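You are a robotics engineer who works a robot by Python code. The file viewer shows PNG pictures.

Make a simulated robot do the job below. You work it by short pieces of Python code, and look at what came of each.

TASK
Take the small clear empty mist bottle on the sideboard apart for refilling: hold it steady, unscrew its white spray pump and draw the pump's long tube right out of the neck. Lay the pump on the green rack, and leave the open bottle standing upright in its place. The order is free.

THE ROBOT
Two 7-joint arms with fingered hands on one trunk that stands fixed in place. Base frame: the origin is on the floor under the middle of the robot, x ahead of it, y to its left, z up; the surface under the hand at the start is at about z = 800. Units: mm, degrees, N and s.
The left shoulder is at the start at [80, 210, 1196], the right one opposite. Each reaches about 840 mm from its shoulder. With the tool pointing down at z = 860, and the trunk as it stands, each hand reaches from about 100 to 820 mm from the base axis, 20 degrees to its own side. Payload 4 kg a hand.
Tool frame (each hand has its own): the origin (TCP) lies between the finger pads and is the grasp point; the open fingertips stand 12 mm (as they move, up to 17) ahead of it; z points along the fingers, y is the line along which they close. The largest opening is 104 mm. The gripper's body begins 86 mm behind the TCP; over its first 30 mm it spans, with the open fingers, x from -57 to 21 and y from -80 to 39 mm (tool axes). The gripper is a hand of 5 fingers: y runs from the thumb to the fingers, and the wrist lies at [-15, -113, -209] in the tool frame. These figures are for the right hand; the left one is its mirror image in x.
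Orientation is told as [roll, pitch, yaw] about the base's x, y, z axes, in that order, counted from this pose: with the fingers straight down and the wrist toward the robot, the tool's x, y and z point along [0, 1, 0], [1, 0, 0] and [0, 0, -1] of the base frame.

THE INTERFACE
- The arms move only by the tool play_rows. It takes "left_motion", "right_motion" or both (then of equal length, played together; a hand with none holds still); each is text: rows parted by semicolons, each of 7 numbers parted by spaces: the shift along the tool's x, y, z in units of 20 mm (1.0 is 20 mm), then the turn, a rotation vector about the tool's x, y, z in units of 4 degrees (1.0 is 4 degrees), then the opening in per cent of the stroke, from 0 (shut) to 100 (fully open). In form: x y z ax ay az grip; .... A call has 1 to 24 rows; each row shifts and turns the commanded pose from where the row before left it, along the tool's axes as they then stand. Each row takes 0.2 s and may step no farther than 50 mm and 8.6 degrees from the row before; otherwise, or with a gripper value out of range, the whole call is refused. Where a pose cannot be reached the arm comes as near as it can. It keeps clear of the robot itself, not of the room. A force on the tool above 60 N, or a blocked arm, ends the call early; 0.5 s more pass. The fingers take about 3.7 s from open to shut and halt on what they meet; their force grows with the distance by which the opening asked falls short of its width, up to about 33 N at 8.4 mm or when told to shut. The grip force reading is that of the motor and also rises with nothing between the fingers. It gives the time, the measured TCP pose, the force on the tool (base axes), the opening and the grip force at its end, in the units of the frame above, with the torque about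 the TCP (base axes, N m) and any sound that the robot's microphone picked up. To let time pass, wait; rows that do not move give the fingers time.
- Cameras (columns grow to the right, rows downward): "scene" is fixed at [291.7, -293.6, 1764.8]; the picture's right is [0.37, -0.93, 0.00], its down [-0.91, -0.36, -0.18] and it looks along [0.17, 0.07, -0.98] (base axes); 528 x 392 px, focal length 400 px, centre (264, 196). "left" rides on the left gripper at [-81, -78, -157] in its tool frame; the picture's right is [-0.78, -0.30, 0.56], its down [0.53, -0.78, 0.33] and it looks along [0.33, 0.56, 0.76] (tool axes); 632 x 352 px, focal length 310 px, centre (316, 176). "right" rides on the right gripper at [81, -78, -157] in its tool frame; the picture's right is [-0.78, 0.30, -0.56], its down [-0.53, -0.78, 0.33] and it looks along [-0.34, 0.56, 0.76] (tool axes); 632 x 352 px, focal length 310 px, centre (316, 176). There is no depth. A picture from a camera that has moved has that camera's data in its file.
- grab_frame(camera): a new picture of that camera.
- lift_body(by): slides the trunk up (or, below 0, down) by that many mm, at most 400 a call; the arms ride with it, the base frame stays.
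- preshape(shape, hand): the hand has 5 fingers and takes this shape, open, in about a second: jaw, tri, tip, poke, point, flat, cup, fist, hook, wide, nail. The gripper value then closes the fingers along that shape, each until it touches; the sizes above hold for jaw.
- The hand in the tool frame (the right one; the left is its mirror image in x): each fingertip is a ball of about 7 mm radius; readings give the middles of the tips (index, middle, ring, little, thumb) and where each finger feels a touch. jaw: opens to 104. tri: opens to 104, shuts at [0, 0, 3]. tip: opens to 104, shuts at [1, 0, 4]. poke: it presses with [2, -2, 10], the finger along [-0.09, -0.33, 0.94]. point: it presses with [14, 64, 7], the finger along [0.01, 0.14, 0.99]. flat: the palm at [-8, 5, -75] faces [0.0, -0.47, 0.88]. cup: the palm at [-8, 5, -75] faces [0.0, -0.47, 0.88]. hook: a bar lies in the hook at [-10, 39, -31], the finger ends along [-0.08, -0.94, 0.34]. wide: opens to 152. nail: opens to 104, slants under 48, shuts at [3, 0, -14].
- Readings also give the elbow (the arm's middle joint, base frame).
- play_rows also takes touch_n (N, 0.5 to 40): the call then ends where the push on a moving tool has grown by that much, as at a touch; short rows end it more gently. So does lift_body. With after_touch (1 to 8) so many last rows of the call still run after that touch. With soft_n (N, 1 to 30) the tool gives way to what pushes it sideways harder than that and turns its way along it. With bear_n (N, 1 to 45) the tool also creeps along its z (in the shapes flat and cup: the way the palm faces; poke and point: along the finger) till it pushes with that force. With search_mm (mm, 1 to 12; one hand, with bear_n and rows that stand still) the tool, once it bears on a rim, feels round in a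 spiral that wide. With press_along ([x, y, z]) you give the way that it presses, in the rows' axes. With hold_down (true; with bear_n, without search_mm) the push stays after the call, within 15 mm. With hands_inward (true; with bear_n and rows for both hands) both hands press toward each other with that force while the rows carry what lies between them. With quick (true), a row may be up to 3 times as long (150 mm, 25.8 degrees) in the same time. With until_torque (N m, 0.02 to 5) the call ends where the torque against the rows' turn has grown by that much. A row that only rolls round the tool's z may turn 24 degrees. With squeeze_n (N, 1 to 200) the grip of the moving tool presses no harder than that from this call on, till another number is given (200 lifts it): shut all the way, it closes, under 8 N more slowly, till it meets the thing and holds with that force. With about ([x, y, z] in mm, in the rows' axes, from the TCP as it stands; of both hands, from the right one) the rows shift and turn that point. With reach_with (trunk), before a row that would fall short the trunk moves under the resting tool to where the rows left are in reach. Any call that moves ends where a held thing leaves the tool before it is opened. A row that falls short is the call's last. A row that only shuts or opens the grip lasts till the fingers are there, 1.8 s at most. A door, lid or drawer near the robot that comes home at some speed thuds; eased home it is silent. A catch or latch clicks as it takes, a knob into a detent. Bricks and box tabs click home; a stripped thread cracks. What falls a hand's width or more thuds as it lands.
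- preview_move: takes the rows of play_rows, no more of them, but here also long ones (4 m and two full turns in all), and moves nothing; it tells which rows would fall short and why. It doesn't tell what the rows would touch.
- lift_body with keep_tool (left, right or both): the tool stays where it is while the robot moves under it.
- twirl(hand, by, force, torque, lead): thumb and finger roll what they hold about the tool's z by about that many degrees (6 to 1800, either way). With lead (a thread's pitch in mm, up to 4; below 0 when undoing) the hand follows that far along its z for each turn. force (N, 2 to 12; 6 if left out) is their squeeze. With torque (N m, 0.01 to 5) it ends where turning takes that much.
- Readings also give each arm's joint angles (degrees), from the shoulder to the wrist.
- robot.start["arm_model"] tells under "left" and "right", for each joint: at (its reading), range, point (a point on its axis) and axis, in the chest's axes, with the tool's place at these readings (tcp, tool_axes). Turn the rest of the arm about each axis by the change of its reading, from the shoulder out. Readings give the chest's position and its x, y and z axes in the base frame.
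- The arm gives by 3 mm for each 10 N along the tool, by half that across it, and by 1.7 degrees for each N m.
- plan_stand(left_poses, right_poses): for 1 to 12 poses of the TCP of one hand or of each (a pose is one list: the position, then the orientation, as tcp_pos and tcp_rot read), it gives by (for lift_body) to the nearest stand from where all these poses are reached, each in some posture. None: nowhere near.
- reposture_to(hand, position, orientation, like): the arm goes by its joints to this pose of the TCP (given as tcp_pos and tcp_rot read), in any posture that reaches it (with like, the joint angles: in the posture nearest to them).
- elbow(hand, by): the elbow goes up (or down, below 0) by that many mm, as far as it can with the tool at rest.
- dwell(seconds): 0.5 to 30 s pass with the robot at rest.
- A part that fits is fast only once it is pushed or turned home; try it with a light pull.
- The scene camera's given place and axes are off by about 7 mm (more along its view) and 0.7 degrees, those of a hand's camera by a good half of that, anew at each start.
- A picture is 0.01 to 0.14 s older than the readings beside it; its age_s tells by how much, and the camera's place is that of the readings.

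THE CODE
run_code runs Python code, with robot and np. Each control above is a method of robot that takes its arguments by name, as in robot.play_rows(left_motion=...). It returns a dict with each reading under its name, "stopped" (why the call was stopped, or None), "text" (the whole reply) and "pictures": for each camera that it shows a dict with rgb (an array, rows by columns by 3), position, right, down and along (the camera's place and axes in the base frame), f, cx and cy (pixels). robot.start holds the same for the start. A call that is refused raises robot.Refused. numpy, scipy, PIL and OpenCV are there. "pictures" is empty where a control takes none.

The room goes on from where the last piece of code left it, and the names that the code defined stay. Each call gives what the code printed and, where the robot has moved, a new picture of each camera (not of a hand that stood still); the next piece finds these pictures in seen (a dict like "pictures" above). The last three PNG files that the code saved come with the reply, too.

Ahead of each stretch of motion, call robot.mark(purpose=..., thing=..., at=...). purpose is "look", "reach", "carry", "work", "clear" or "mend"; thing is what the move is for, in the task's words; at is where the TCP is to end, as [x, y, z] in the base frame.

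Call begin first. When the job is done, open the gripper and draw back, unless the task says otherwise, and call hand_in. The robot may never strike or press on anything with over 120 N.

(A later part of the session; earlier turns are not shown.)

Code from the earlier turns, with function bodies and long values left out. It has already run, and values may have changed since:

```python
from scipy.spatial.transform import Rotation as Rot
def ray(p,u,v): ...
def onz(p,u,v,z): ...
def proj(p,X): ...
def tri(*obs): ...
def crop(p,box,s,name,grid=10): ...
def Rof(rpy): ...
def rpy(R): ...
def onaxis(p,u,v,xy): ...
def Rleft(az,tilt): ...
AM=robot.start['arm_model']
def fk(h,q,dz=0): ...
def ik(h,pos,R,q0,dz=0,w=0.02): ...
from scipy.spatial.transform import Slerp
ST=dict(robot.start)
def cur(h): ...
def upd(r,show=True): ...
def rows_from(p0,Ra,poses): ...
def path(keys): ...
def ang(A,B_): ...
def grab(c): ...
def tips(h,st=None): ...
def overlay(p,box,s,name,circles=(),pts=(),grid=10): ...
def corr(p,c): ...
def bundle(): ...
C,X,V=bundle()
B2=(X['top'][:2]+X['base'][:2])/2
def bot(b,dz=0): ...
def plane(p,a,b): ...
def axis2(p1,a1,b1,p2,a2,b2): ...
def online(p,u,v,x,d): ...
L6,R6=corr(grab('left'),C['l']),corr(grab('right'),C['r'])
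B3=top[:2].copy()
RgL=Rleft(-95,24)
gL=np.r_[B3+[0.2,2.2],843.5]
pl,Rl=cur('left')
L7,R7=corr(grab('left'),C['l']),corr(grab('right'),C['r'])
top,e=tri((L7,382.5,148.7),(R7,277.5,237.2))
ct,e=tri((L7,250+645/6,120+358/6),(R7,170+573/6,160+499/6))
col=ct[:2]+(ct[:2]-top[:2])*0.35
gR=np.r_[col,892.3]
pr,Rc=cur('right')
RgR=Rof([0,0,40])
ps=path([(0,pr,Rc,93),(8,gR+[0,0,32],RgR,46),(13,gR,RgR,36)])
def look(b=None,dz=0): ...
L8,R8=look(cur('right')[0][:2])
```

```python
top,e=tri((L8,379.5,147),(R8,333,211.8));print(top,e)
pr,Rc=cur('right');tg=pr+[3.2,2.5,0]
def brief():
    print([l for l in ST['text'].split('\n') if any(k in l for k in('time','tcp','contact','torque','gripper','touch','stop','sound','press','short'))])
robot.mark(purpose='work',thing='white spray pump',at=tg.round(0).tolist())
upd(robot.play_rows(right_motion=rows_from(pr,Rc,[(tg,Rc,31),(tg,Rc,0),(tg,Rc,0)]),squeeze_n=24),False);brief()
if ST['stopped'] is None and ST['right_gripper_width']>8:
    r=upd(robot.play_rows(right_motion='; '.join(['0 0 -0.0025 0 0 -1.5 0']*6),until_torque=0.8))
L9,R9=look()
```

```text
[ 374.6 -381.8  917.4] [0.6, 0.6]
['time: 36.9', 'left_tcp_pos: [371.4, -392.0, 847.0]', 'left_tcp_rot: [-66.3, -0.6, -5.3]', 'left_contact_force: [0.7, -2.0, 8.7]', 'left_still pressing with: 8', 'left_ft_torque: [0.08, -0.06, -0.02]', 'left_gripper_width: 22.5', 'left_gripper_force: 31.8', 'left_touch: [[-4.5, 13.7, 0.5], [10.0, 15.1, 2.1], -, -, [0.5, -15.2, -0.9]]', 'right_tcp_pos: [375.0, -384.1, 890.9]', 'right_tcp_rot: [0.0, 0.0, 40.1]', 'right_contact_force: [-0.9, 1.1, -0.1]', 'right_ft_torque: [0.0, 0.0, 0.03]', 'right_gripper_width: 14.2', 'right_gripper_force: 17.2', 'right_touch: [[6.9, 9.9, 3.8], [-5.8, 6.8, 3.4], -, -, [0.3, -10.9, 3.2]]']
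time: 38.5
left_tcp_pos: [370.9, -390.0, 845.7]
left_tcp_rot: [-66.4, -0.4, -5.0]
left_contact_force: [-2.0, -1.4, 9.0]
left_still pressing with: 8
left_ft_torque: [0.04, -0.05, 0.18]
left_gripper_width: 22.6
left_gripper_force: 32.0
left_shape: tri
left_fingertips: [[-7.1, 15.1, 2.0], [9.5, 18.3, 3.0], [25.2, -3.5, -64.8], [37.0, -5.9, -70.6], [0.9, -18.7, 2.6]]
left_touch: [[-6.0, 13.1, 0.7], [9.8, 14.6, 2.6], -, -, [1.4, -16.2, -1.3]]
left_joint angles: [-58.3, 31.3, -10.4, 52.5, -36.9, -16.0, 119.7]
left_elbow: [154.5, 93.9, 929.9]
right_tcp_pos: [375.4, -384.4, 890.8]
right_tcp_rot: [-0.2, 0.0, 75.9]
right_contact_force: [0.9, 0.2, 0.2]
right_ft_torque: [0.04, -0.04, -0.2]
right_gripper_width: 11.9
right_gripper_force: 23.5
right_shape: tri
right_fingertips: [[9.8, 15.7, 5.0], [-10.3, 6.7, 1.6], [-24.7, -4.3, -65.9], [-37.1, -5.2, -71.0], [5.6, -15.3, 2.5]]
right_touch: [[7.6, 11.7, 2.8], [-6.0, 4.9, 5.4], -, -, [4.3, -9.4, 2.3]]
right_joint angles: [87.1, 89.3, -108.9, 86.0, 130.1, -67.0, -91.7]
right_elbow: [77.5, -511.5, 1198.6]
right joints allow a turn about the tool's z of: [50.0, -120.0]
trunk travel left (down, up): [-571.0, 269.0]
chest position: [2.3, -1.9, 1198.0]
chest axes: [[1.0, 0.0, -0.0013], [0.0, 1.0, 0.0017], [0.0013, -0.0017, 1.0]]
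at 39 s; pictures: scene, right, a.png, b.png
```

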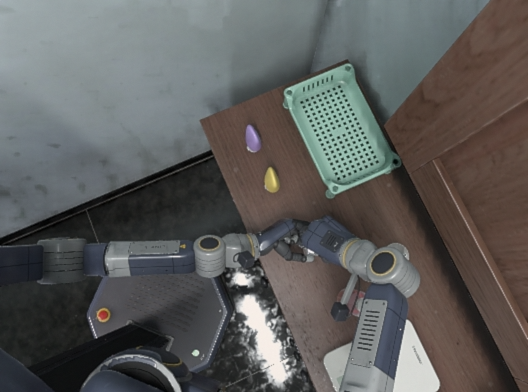

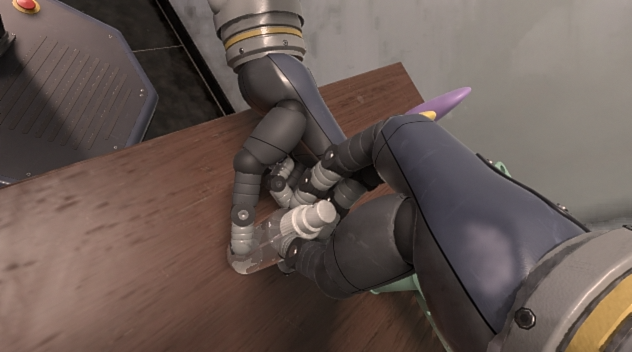

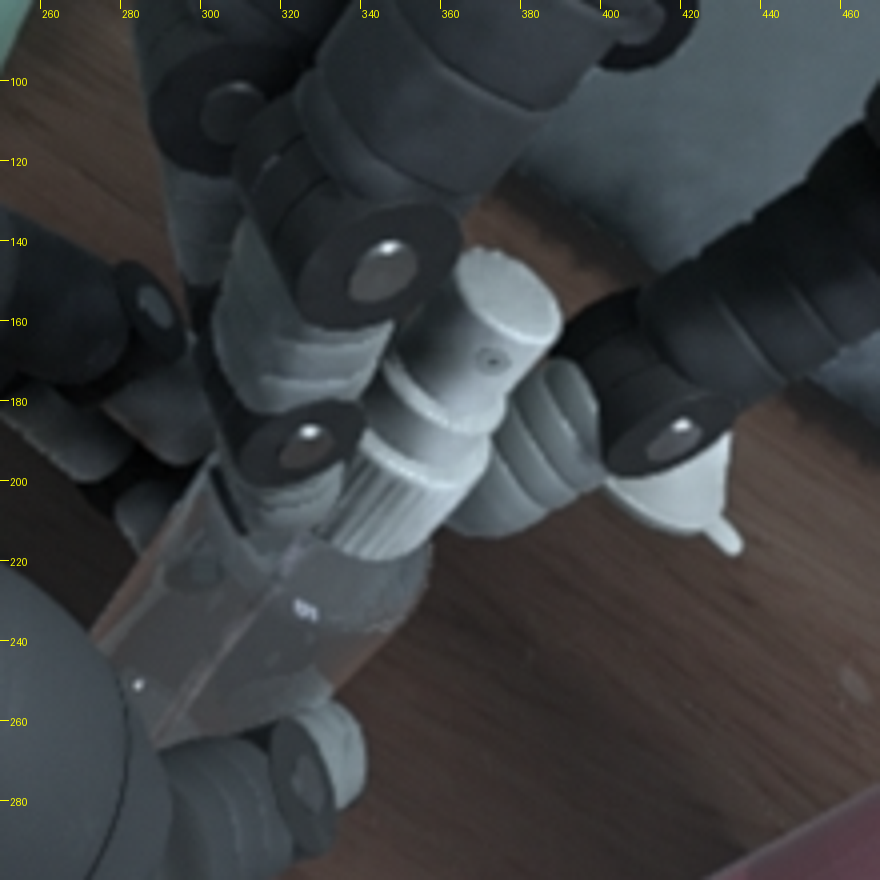

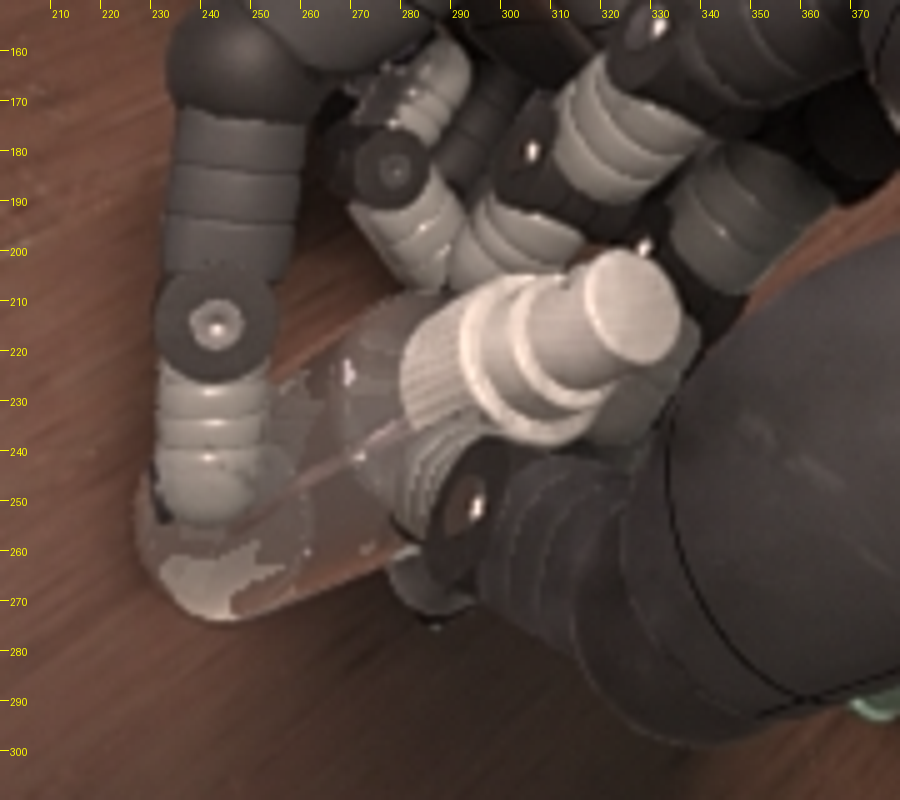

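```python
r=upd(robot.play_rows(right_motion='0 0 0 0 0 0 0; '+'; '.join(['0 0 0 0 0 -1.25 0']*4),squeeze_n=40,until_torque=0.7))
L10,R10=look()
```

```text
time: 41.2
left_tcp_pos: [370.6, -391.0, 837.1]
left_tcp_rot: [-65.6, -0.2, -5.3]
left_contact_force: [-1.8, -0.8, 7.3]
left_still pressing with: 8
left_ft_torque: [0.43, 0.01, 0.01]
left_gripper_width: 14.7
left_gripper_force: 32.0
left_shape: tri
left_fingertips: [[-10.2, 9.6, 2.2], [8.1, 9.1, 0.8], [24.8, -3.0, -66.2], [37.0, -5.9, -70.6], [1.0, -12.6, 1.3]]
left_touch: [[-11.6, 11.6, -5.5], [8.2, 9.7, -4.8], [27.7, 5.2, -36.4], -, [1.1, -13.1, -9.7]]
left_joint angles: [-58.4, 31.6, -10.4, 51.1, -36.9, -15.6, 119.5]
left_elbow: [157.8, 91.1, 927.9]
right_tcp_pos: [376.2, -380.2, 896.2]
right_tcp_rot: [-0.5, -0.2, 96.5]
right_contact_force: [-0.1, 2.7, 1.6]
right_ft_torque: [0.0, 0.01, -0.01]
right_gripper_width: 0.0
right_gripper_force: 3.5
right_shape: tri
right_fingertips: [[7.6, 1.9, 2.4], [-9.0, 7.4, 5.8], [-25.6, -6.1, -62.4], [-37.0, -7.5, -67.5], [-2.5, 1.0, -1.0]]
right_joint angles: [79.6, 89.3, -108.0, 79.4, 130.3, -79.6, -106.7]
right_elbow: [112.2, -505.9, 1198.9]
right joints allow a turn about the tool's z of: [70.0, -100.0]
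trunk travel left (down, up): [-571.0, 269.0]
chest position: [1.4, -1.4, 1195.3]
chest axes: [[1.0, 0.0, -0.0009], [0.0, 1.0, 0.0012], [0.0009, -0.0012, 1.0]]
stopped in row 5 (right hand): the held thing left the tool; the commanded pose is now the measured one
at 41 s; pictures: scene, right, left, a.png, b.png
```

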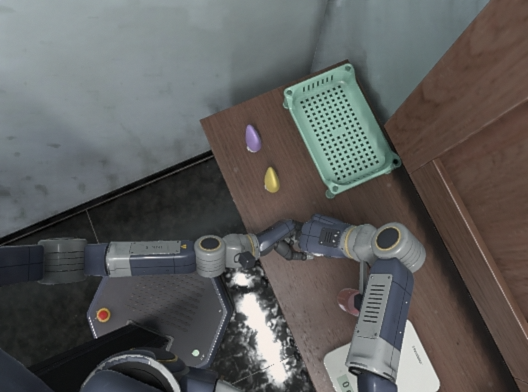

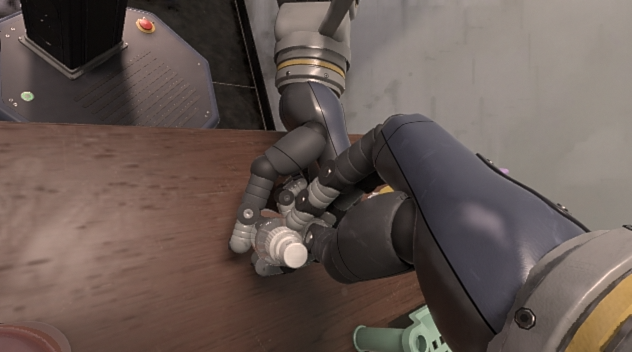

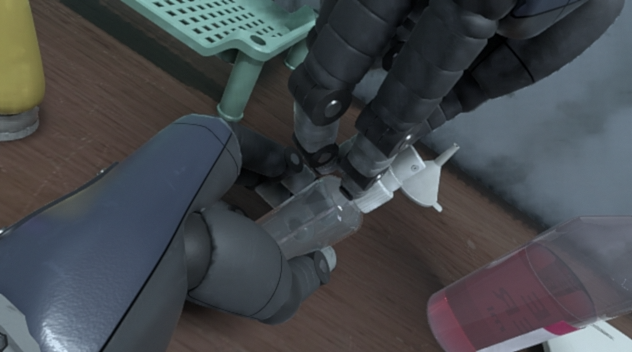

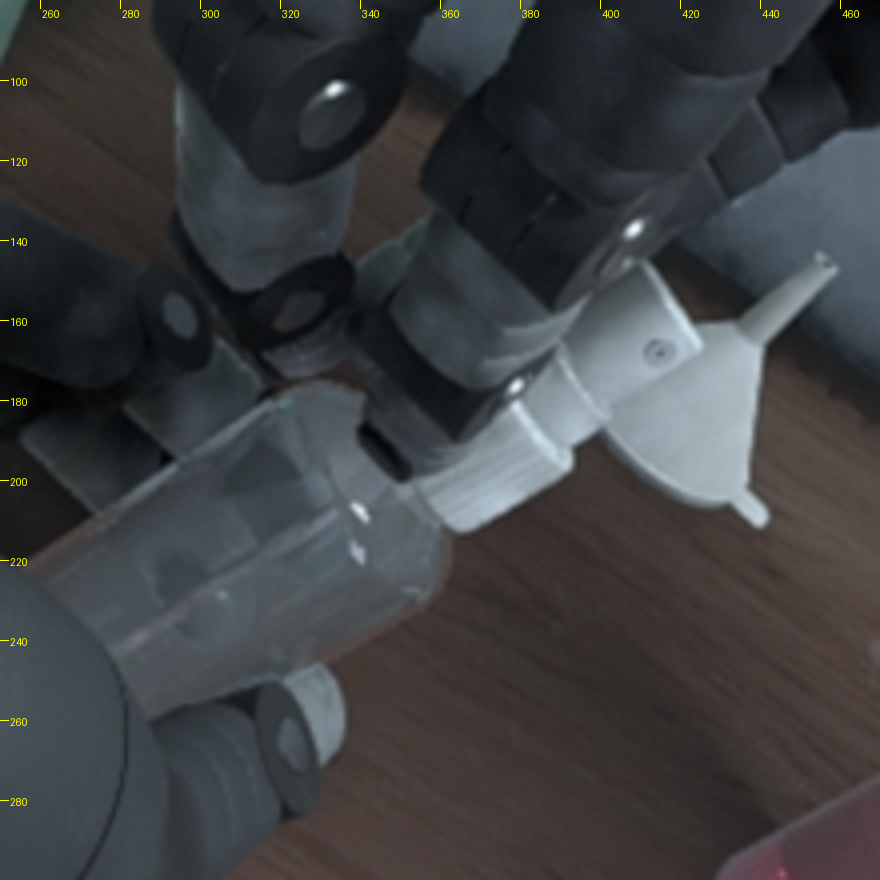

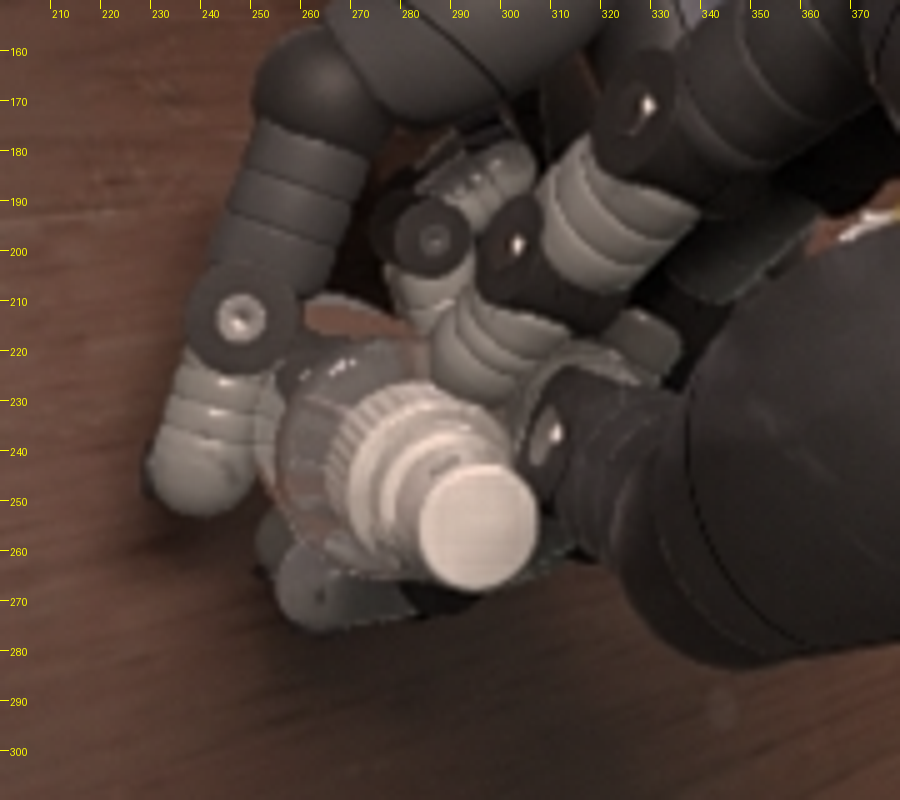

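```python
top,e=tri((L10,250+665/4,80+308/4),(R10,200+478/5,150+527/5));print(top,e)
ct,e=tri((L10,250+528/4,80+405/4),(R10,200+428/5,150+490/5));print(ct,e)
d=(top-ct)/np.linalg.norm(top-ct);print(d,np.degrees(np.arccos(d[2])))
n,o=plane(L10,(416.2,157),(275,240));print('plane',n,np.degrees(np.arcsin(n@d)))
d=d-n*(n@d);d/=np.linalg.norm(d);base=top-117*d;print(d,np.degrees(np.arccos(d[2])),base)
pl,Rl=cur('left');print('in left tool',Rl.T@(base-pl),Rl.T@d,Rl.T@(base+42*d-pl))
pr,Rc=cur('right');print('top in right tool',Rc.T@(top-pr))
print('red',tri((corr(grab('scene'),C['s']),352,300),(V['R0'],925/3,825/3)), onz(V['R0'],250,293,800), onz(V['L1'],478,312,800))
crop(L10,(0,0,632,352),2,'a.png',50);crop(R10,(0,0,632,352),2,'b.png',50);crop(grab('scene'),(220,160,440,380),5,'c.png',20)
```

```text
[ 367.3 -405.8  910.4] [0.4, 0.4]
[ 367.2 -397.7  892.2] [0.5, 0.5]
[ 0.00501974 -0.40659905  0.91359292] 23.993313638282114
plane [0.91176615 0.33806377 0.23322817] 4.599833513750547
[-0.06832033 -0.43511186  0.8977806 ] 26.132147203699752 [ 375.29347914 -354.89191197  805.3596703 ]
in left tool [ 43.94121318   1.22728522 -20.02335767] [-0.99926281 -0.0247027   0.02938729] [  1.97217515   0.18977193 -18.78909149]
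top in right tool [ 11.61568458 -24.37821483 -14.38709538]
red (array([ 293. , -478. ,  993.7]), [7.0, 7.0]) [ 294.21368843 -512.67116628  800.        ] [ 296.79578115 -519.78136591  800.        ]
at 41 s; pictures: a.png, b.png, c.png
```

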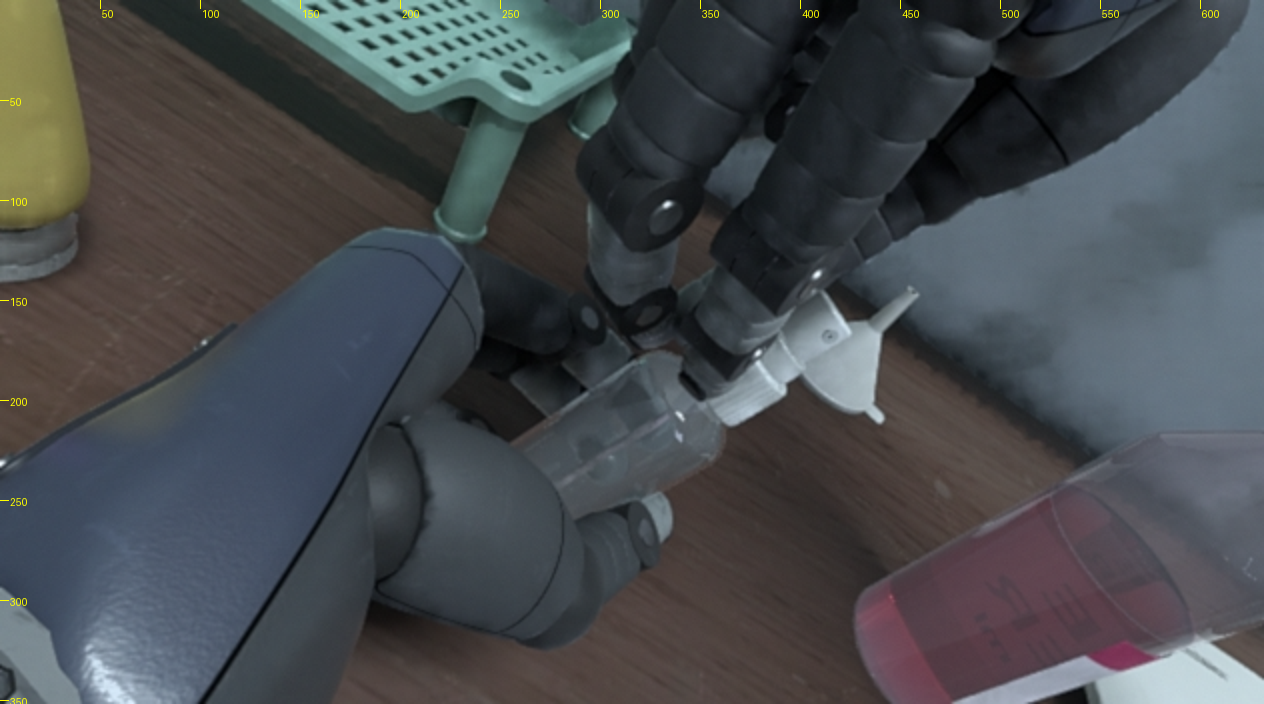

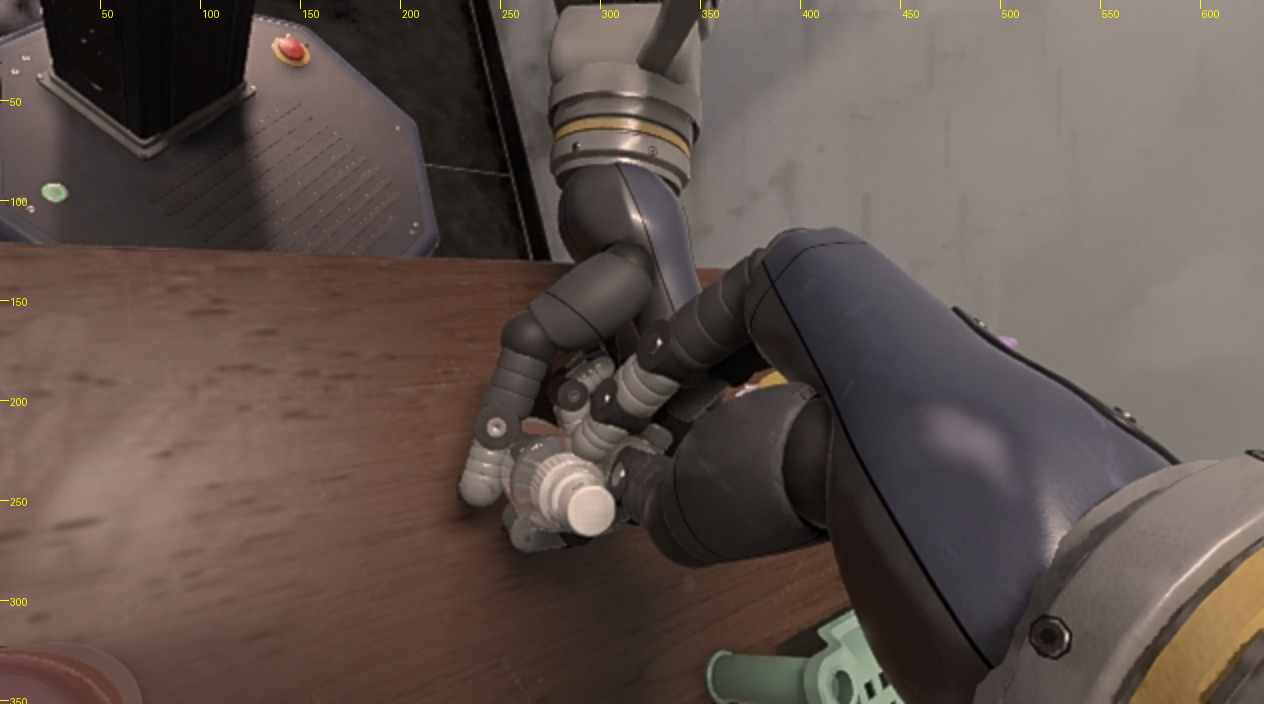

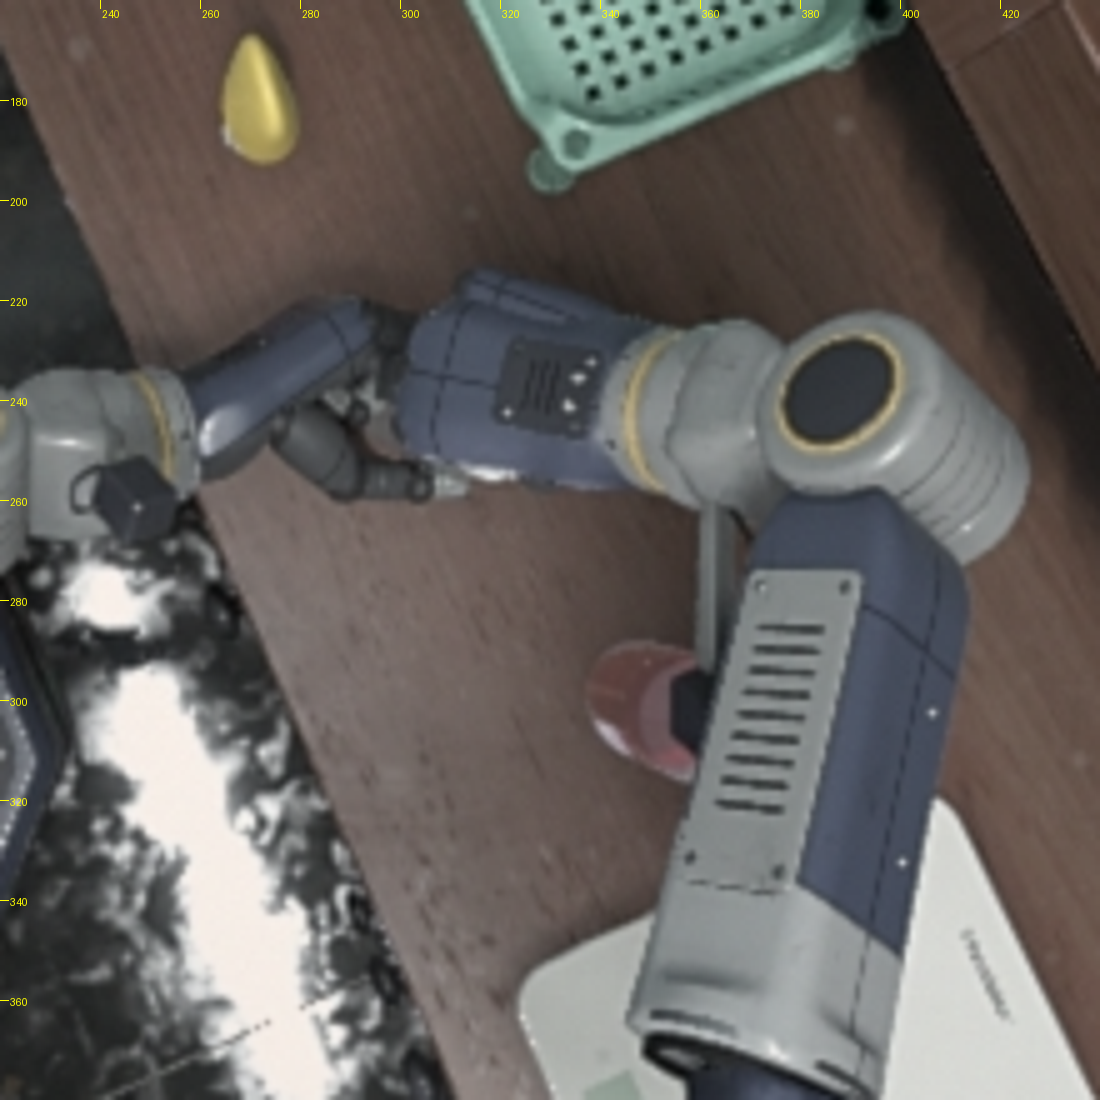

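```python
def Rright(az,tilt):
    a=np.array([np.cos(np.radians(az)),np.sin(np.radians(az)),0]);Z=np.array([0,0,1.]);t=np.radians(tilt)
    z=a*np.cos(t)-Z*np.sin(t); y=np.cross(a,Z); return np.array([np.cross(y,z),y,z]).T
pr,Rc=cur('right')
for az in(10,25,45):
    for q0 in (ST['right_joint angles'],AM['right']['at'],[60,0,0,110,0,0,0]):
        q,e=ik('right',np.array([375,-360,889.]),Rright(az,8),np.array(q0,float));pts=fk('right',q)[2];print(az,q.round(0),round(e,1),pts[3].round(0),pts[5].round(0))
    print(ang(Rc,Rright(az,8)),robot.plan_stand(right_poses=[[375,-360,889]+rpy(Rright(az,8)).tolist()])['text'])
Rs=Rright(12,8);pre=np.array([375,-360,889.])-Rs[:,2]*55
ps=path([(0,pr,Rc,0),(2,pr+[6,6,50],Rc,10),(12,[345,-385,975],Slerp([0,1],Rot.from_matrix([Rc,Rs]))(0.46).as_matrix(),40),(24,pre,Rs,45)])
print(robot.preview_move(right_motion=rows_from(pr,Rc,ps))['text'])
print('red top',onaxis(V['R0'],925/3,825/3,[295,-513]))
```

```text
10 [ 81. -38. -13. 110.  92. -42. -24.] 0.0 [ 46. -11. 974.] [ 149. -285.  903.]
10 [ 90. -40. -15. 110.  88. -47. -24.] 0.0 [ 74.  -3. 978.] [ 149. -285.  903.]
10 [ 74. -38. -10. 110.  95. -37. -24.] 0.0 [ 22. -21. 970.] [ 149. -285.  903.]
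177.23689846683658 by: 0.0
25 [ 87. -27. -11. 106.  83. -63. -14.] 0.0 [ 69. -55. 939.] [ 137. -346.  903.]
25 [ 88. -27. -12. 106.  83. -64. -14.] 0.0 [ 72. -54. 939.] [ 137. -346.  903.]
25 [ 66. -27.   1. 106.  90. -54. -13.] 0.0 [ 18. -72. 937.] [ 137. -346.  903.]
165.9862677001646 by: 0.0
45 [ 91. -11. -15.  96.  81. -84.  -8.] 0.0 [  77. -135.  905.] [ 147. -428.  903.]
45 [ 87. -11. -11.  96.  82. -83.  -8.] 0.0 [  73. -136.  905.] [ 147. -428.  903.]
45 [ 64. -10.   8.  96.  86. -79.  -8.] 0.0 [  51. -143.  905.] [ 147. -428.  903.]
151.1679703239753 by: 0.0
right hand would fall short: row 11, 12, 13, 14, 15, 16, 17, 18, 19, 20, 21, 22, 23, 24 (row 11: joint 1, 5 at its end (1 is at the shoulder); short by 4.0 mm and 7.0 degrees; another posture of the arm reaches the last pose; with reach_with the robot looks for a place from which the rows are in reach)
right fingertips at the last pose, as now bent (base frame): [[326.0, -374.0, 902.0], [328.0, -379.0, 885.0], [257.0, -381.0, 879.0], [250.0, -381.0, 869.0], [321.0, -374.0, 892.0]]
red top (array([ 303.6, -507.7,  950.3]), 1.014)
at 41 s; pictures: scene
```

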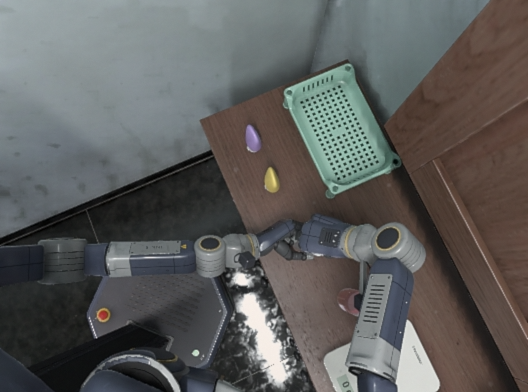

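```python
pr,Rc=cur('right')
up=np.array([378,-368,955.])
robot.mark(purpose='mend',thing='white spray pump',at=up.tolist())
ps=[(pr+[3,3,8],Rc,0),(pr+[3,8,36],Rof([0,0,90]),6),(up,Rof([0,0,82]),12)]
upd(robot.play_rows(right_motion=rows_from(pr,Rc,ps)),False);brief()
pl,Rl=cur('left');back=np.array([0.087,0.996,0])
robot.mark(purpose='mend',thing='small clear mist bottle',at=(pl+back*20).round(0).tolist())
ps=[(pl+[0,0,2],Rl,22)]+[(pl+back*s+[0,0,2+s*0.15],Rl,g) for s,g in((2,22),(5,22),(8,25.5),(11,25.5),(14,25.5),(17,25.5),(20,25.5))]
r=upd(robot.play_rows(left_motion=rows_from(pl,Rl,ps)))
L11,R11=look()
```

```text
['time: 42.5', 'left_tcp_pos: [371.1, -389.1, 836.9]', 'left_tcp_rot: [-66.0, -0.1, -5.0]', 'left_contact_force: [-2.6, 1.9, 7.7]', 'left_still pressing with: 8', 'left_ft_torque: [0.21, 0.05, 0.06]', 'left_gripper_width: 14.4', 'left_gripper_force: 31.9', 'left_touch: [[-14.3, 16.9, -14.9], [9.5, 7.4, -5.0], [28.1, 4.8, -36.3], -, [-2.0, -11.2, -11.8]]', 'right_tcp_pos: [378.6, -368.9, 955.2]', 'right_tcp_rot: [0.2, 0.2, 81.8]', 'right_contact_force: [-0.6, -0.2, -0.3]', 'right_ft_torque: [-0.02, 0.01, 0.0]', 'right_gripper_width: 11.4', 'right_gripper_force: 0.0']
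time: 44.4
left_tcp_pos: [373.6, -369.1, 838.1]
left_tcp_rot: [-66.0, 0.0, -4.9]
left_contact_force: [-0.8, 0.6, -0.4]
left_ft_torque: [0.02, 0.03, 0.04]
left_gripper_width: 27.6
left_gripper_force: 0.1
left_shape: tri
left_fingertips: [[-8.8, 20.6, 3.4], [9.1, 19.7, 4.5], [24.9, -7.0, -54.6], [36.3, -8.0, -62.7], [-0.1, -21.3, 2.7]]
left_joint angles: [-54.3, 27.8, -13.7, 56.9, -30.9, -16.3, 114.4]
left_elbow: [156.6, 115.3, 920.6]
right_tcp_pos: [378.6, -369.1, 955.0]
right_tcp_rot: [0.2, 0.2, 81.8]
right_contact_force: [-0.3, 0.0, 0.3]
right_ft_torque: [0.0, -0.02, 0.0]
right_gripper_width: 12.4
right_gripper_force: 0.0
right_shape: tri
right_fingertips: [[9.0, 13.6, 3.6], [-8.8, 12.6, 4.1], [-25.0, -6.3, -56.5], [-35.6, -7.2, -61.7], [0.2, -13.9, 3.7]]
right_joint angles: [85.2, 97.1, -103.6, 88.3, 135.6, -73.8, -90.5]
right_elbow: [83.1, -507.1, 1236.5]
left joints allow a turn about the tool's z of: [10.0, -130.0]
trunk travel left (down, up): [-570.0, 270.0]
chest position: [2.2, -1.6, 1194.7]
chest axes: [[1.0, 0.0, -0.0017], [0.0, 1.0, 0.002], [0.0017, -0.002, 1.0]]
at 44 s; pictures: scene, right, left, a.png, b.png
```

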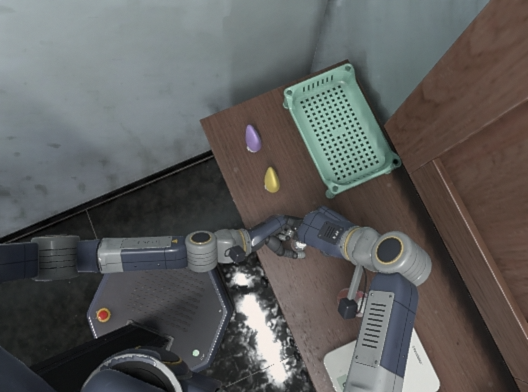

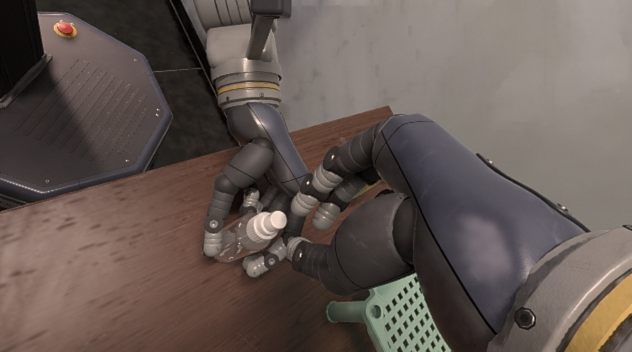

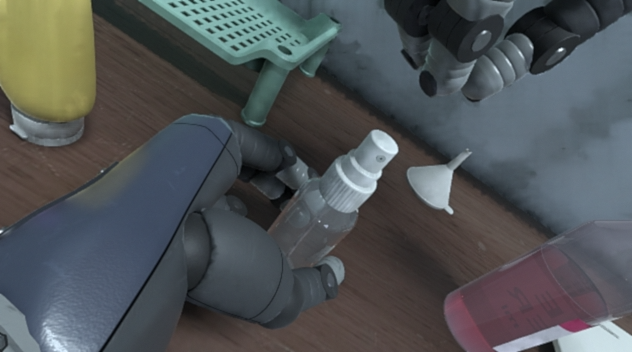

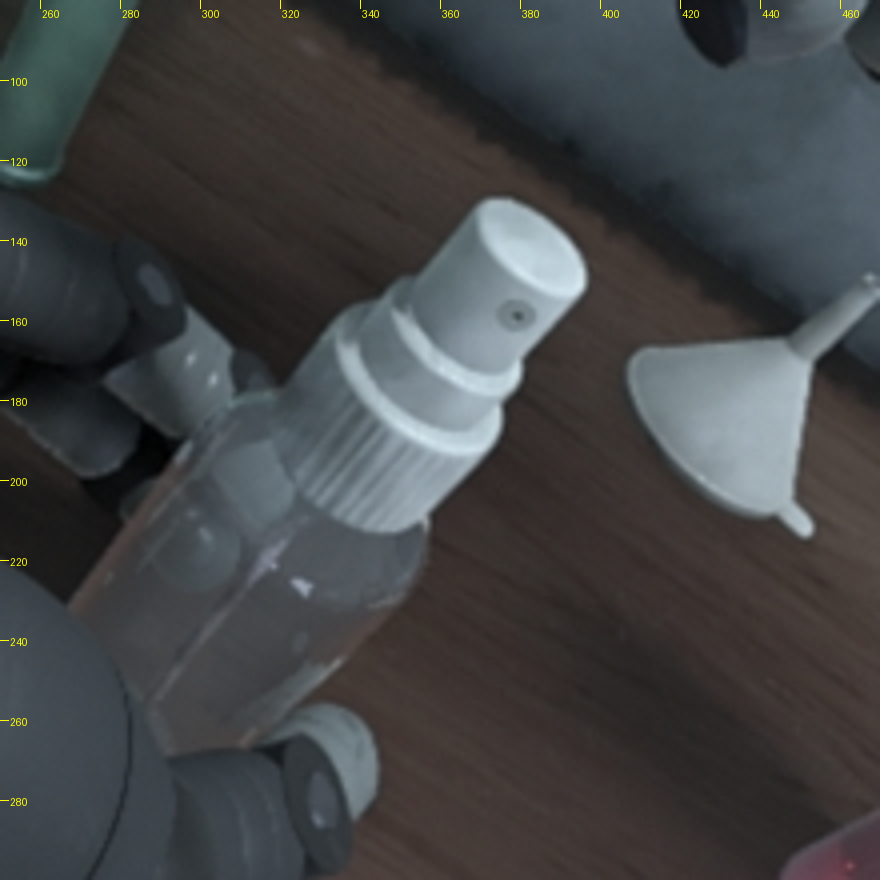

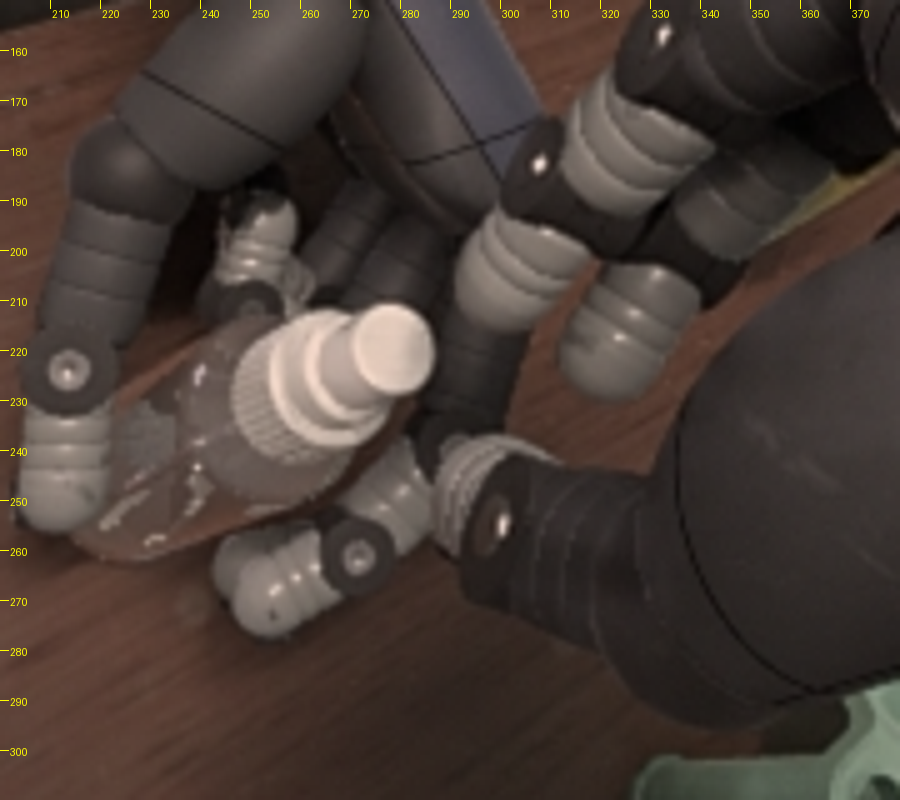

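```python
top,e=tri((L11,383,141.8),(R11,278.8,220));print(top,e, onz(R11,227,247,799.5))
ct,e=tri((L11,250+418/4,80+375/4),(R11,200+333/5,150+377/5));print(ct,e)
B4=(top[:2]+ct[:2])/2
def Rside(psi,th): # index side down; th = slope of the fingers below horizontal
    return Rof([0,0,psi])@Rot.from_rotvec([0,-np.radians(90-th),0]).as_matrix()
pr,Rc=cur('right')
for th in(15,25):
    Rs=Rside(62,th);print(Rs.round(2))
    g=np.r_[B4,889]-Rs[:,2]*3.5;pre=g-Rs[:,2]*40+[0,0,8]
    ps=path([(0,pr,Rc,40),(10,pre,Rs,40),(14,g,Rs,40),(19,g,Rside(90,th),40)])
    print(robot.preview_move(right_motion=rows_from(pr,Rc,ps))['text'])
    q=np.array(ST['right_joint angles'],float)
    for i,(p_,R_,_) in enumerate(ps):
        q,e=ik('right',p_,R_,q)
        if i in(4,9,13,18): pts=fk('right',q)[2];print(i,q.round(0),round(e,1),'elbow',pts[3].round(0),'wrist',pts[5].round(0),'cam',(p_+R_@[81,-78,-157]).round(0))
```

```text
[ 372.1 -354.5  918.3] [1.1, 1.1] [ 375.1459524  -354.24918055  799.5       ]
[ 372.  -354.1  897.9] [1.0, 1.0]
[[-0.23  0.47  0.85]
 [ 0.12  0.88 -0.45]
 [-0.97  0.   -0.26]]
every row is in reach
right fingertips at the last pose, as now bent (base frame): [[371.0, -339.0, 880.0], [376.0, -340.0, 897.0], [322.0, -360.0, 928.0], [319.0, -361.0, 940.0], [372.0, -367.0, 888.0]]
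4 [ 107.  110. -127.  125.  164.  -14. -144.] 2.0 elbow [ -16. -471. 1309.] wrist [ 201. -401. 1114.] cam [ 166. -360. 1012.]
9 [ 107.   91. -147.  126.   95.   31. -113.] 52.8 elbow [ -18. -494. 1217.] wrist [ 158. -351. 1020.] cam [ 146. -322.  871.]
13 [ 107.   83. -147.  116.   84.   33. -105.] 28.7 elbow [ -18. -494. 1179.] wrist [ 169. -367.  979.] cam [ 180. -341.  852.]
18 [ 104.   88. -147.   99.   29.   51.  -57.] 0.0 elbow [  -2. -499. 1202.] wrist [ 171. -466.  959.] cam [ 196. -431.  852.]
[[-0.37  0.47  0.8 ]
 [ 0.2   0.88 -0.43]
 [-0.91  0.   -0.42]]
every row is in reach
right fingertips at the last pose, as now bent (base frame): [[370.0, -340.0, 880.0], [377.0, -341.0, 896.0], [329.0, -361.0, 936.0], [328.0, -362.0, 948.0], [372.0, -368.0, 888.0]]
4 [ 107.  110. -121.  123.  150.  -20. -124.] 0.1 elbow [ -17. -471. 1308.] wrist [ 216. -409. 1129.] cam [ 175. -364. 1032.]
9 [ 107.   97. -147.  129.   98.   29. -106.] 28.1 elbow [ -16. -490. 1249.] wrist [ 151. -353. 1040.] cam [ 145. -322.  908.]
13 [ 107.   88. -147.  120.   89.   29. -102.] 8.7 elbow [ -18. -494. 1204.] wrist [ 163. -369.  999.] cam [ 177. -339.  883.]
18 [ 102.   94. -145.  103.   27.   44.  -45.] 0.0 elbow [  10. -500. 1234.] wrist [ 186. -466.  993.] cam [ 193. -431.  883.]
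at 45 s; pictures: scene
```

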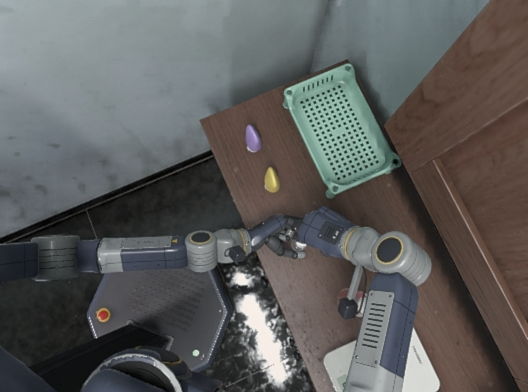

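```python
rng=np.random.default_rng(0)
lo,hi=np.array(AM['right']['range']).T
for psi in(68,95):
    Rs=Rside(psi,20);g=np.r_[B4,889]-Rs[:,2]*3.5;sol=[]
    for k in range(40):
        q,e=ik('right',g,Rs,rng.uniform(lo,hi))
        if e<0.5: sol.append(np.r_[q,fk('right',q)[2][3]].round(0))
    print(psi);print(np.array(sorted(sol,key=lambda s:s[1])).astype(int))
```

```text
68
[[ -44  -66   45  115  -21   19  -18 -130 -395 1087]
 [ -44  -66   45  115  -21   19  -18 -130 -395 1087]
 [ -42  -64   46  115  150  -20  170 -134 -383 1077]
 [ -42  -64   46  115  -30   20  -10 -134 -383 1077]
 [ -41  -63   47  115  148  -21  172 -135 -380 1074]
 [ -41  -63   47  115  148  -21  172 -135 -380 1074]
 [ -11  -37   50  115  -82   51   24 -109 -233  965]
 [ -11  -37   50  115   97  -51 -156 -109 -232  964]
 [  -9  -35   49  115  -84   53   25 -103 -223  959]
 [  -9  -35   49  115  -84   53   25 -103 -223  959]
 [  -7  -34   49  115   95  -54 -155  -99 -217  955]
 [   8  -26   42  115  -92   66   25  -61 -176  933]
 [  25  -21   32  115  -98   74   24  -26 -148  922]
 [  31  -20   29  115  -99   76   24  -16 -142  920]
 [  41  -18   21  115 -101   80   23    1 -132  917]
 [  61  -17    6  115   75  -86 -158   32 -116  915]
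 [  59  -17    7  115 -105   85   22   29 -118  915]
 [ -62   22  144  115   62 -104 -165  132  -91  925]
 [ -56   24  140  115 -120  106   13  147  -90  929]
 [ -51   26  138  115 -122  108   12  161  -89  933]
 [ -43   30  134  115   53 -113 -171  189  -90  943]
 [ -39   32  133  115 -129  115    7  202  -92  948]]
95
[[ -53  -60   66   97  -43   59    2  -93 -409 1053]
 [ -51  -56   68   97  -48   62    5  -93 -396 1036]
 [ -42  -28   88   97  102  -88 -162  -36 -289  931]
 [ -42  -23   92   97   97  -93 -161  -18 -272  919]
 [ -43  -19   96   97   94  -96 -161   -5 -262  913]
 [ -51  -11  112   97   86 -105 -160   36 -236  900]
 [  61    5    8   97 -103  115   18   86 -213  896]
 [  92    5  -25   97 -100  112   19   72 -219  896]
 [  72    5   -4   97   78 -114 -162   81 -215  896]
 [  94    5  -27   97   80 -112 -161   71 -219  896]
 [  83    5  -15   97 -101  113   18   76 -217  896]
 [  61    5    8   97   77 -115 -162   85 -213  896]
 [  76    5   -8   97 -102  114   18   79 -216  896]
 [  91    5  -24   97 -100  112   19   72 -218  896]
 [  60    5    9   97 -103  115   18   86 -213  896]
 [  88    5  -20   97 -101  113   19   74 -218  896]
 [  96    5  -29   97 -100  112   19   70 -220  896]
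 [  61    5    8   97 -103  115   18   86 -213  896]
 [  34   90  143   97  100  112  -77  335 -370 1212]
 [  35   90  144   97   99  111  -78  333 -372 1214]
 [  36   91  144   97   98  110  -78  331 -375 1216]
 [  36   91  145   97   98  110  -78  330 -377 1219]
 [  99   92 -147   97 -153  -53  131   22 -503 1226]
 [  99   92 -147   97   27   53  -49   22 -504 1226]
 [  99   92 -147   97 -153  -53  131   22 -504 1226]
 [  99   92 -147   97 -153  -53  131   22 -504 1226]]
at 45 s; pictures: none, as the robot has not moved
```

```python
q00=np.array(ST['right_joint angles'],float)
for th in(20,30,40):
    for psi in(70,80,90,100,110):
        Rs=Rside(psi,th);g=np.r_[B4,889]-Rs[:,2]*3.5
        out=[]
        for q0 in([99,92,-140,97,27,53,-49],[99,92,-140,97,-153,-53,131],[105,100,-135,115,160,-20,-165]):
            q,e=ik('right',g,Rs,np.array(q0,float));out.append((q.round(0).astype(int).tolist(),round(e,1)))
        pts=fk('right',np.array(out[0][0]))[2]
        print(th,psi,out[0],out[2],'wrist',pts[5].round(0),'cam',(g+Rs@[81,-78,-157]).round(0))
```

```text
20 70 ([107, 88, -147, 113, 63, 32, -81], np.float64(12.9)) ([107, 88, -147, 114, 63, 32, -81], np.float64(12.9)) wrist [ 164. -400.  982.] cam [ 178. -367.  868.]
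20 80 ([107, 89, -147, 107, 41, 39, -63], np.float64(0.3)) ([107, 84, -126, 111, 158, -17, -172], np.float64(70.9)) wrist [ 161. -433.  974.] cam [ 183. -400.  868.]
20 90 ([103, 91, -146, 101, 28, 47, -51], np.float64(0.0)) ([107, 80, -120, 100, 154, -40, -172], np.float64(65.3)) wrist [ 177. -465.  976.] cam [ 194. -432.  868.]
20 100 ([101, 90, -142, 93, 16, 56, -41], np.float64(0.0)) ([107, 69, -110, 88, 144, -64, -172], np.float64(53.6)) wrist [ 198. -502.  977.] cam [ 210. -462.  868.]
20 110 ([97, 88, -139, 85, 6, 65, -34], np.float64(0.0)) ([107, 23, -56, 85, 95, -110, -165], np.float64(0.1)) wrist [ 227. -529.  974.] cam [ 231. -489.  868.]
30 70 ([105, 94, -146, 117, 66, 27, -74], np.float64(0.0)) ([107, 87, -130, 119, 164, -1, -169], np.float64(44.9)) wrist [ 168. -399. 1009.] cam [ 177. -366.  899.]
30 80 ([103, 96, -145, 111, 40, 32, -51], np.float64(0.0)) ([107, 88, -128, 111, 164, -21, -172], np.float64(41.2)) wrist [ 178. -432. 1008.] cam [ 182. -400.  899.]
30 90 ([101, 96, -143, 104, 24, 41, -37], np.float64(0.0)) ([107, 86, -124, 103, 159, -38, -172], np.float64(34.5)) wrist [ 194. -466. 1007.] cam [ 193. -432.  899.]
30 100 ([98, 96, -141, 97, 12, 50, -28], np.float64(0.0)) ([107, 80, -118, 95, 152, -54, -172], np.float64(25.0)) wrist [ 215. -496. 1009.] cam [ 209. -462.  899.]
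30 110 ([94, 94, -138, 89, 3, 60, -24], np.float64(0.0)) ([107, 72, -110, 88, 142, -69, -172], np.float64(12.2)) wrist [ 247. -522. 1008.] cam [ 230. -489.  899.]
40 70 ([103, 99, -141, 118, 57, 18, -52], np.float64(0.0)) ([107, 92, -130, 118, 164, -7, -161], np.float64(19.6)) wrist [ 187. -408. 1038.] cam [ 181. -368.  930.]
40 80 ([99, 101, -142, 112, 33, 27, -31], np.float64(0.0)) ([107, 92, -128, 111, 164, -23, -166], np.float64(14.6)) wrist [ 201. -435. 1035.] cam [ 186. -401.  930.]
40 90 ([97, 102, -141, 105, 18, 37, -20], np.float64(0.0)) ([107, 91, -127, 105, 164, -36, -172], np.float64(3.1)) wrist [ 216. -470. 1037.] cam [ 197. -432.  930.]
40 100 ([94, 101, -139, 98, 7, 47, -14], np.float64(0.0)) ([107, 85, -121, 98, 152, -50, -167], np.float64(0.1)) wrist [ 241. -496. 1039.] cam [ 213. -462.  930.]
40 110 ([91, 99, -137, 92, 0, 57, -11], np.float64(0.0)) ([105, 79, -113, 92, 143, -65, -165], np.float64(0.0)) wrist [ 266. -512. 1037.] cam [ 234. -487.  930.]
at 45 s; pictures: none, as the robot has not moved
```

```python
B4=np.array([372.6,-354.3])
RgL=Rleft(-95,27);gL=np.r_[B4,842]+back*3.8
pl,Rl=cur('left')
robot.mark(purpose='mend',thing='small clear mist bottle',at=gL.round(0).tolist())
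upd(robot.play_rows(left_motion=rows_from(pl,Rl,[(pl+(gL-pl)*f,Rleft(-95,24+3*f),g) for f,g in((.03,33),(.15,39),(.45,39),(.8,39),(1,39))])),False);brief()
L12,R12=corr(grab('left'),C['l']),corr(grab('right'),C['r'])
T=tips('left')[[0,1,4]];print(T,gL)
overlay(L12,(250,110,430,310),5,'a.png',bot(B4),T);overlay(R12,(180,160,330,290),7,'b.png',bot(B4)+[(np.r_[B4,841],16.5)],T)
```

```text
['time: 45.8', 'left_tcp_pos: [372.7, -350.9, 840.9]', 'left_tcp_rot: [-63.0, -0.2, -4.9]', 'left_contact_force: [-0.7, -0.6, -0.8]', 'left_ft_torque: [0.03, 0.01, 0.01]', 'left_gripper_width: 41.3', 'left_gripper_force: 0.1', 'right_tcp_pos: [378.6, -369.2, 954.9]', 'right_tcp_rot: [0.2, 0.2, 81.8]', 'right_contact_force: [-0.3, 0.8, 0.4]', 'right_ft_torque: [0.01, 0.02, 0.01]', 'right_gripper_width: 12.4', 'right_gripper_force: 0.0']
[[ 399.65013462 -360.57459494  847.24684618]
 [ 399.78191872 -352.65577846  831.51773373]
 [ 344.07982509 -351.13091366  839.66215223]] [ 372.9306 -350.5152  842.    ]
at 46 s; pictures: scene, left, a.png, b.png
```

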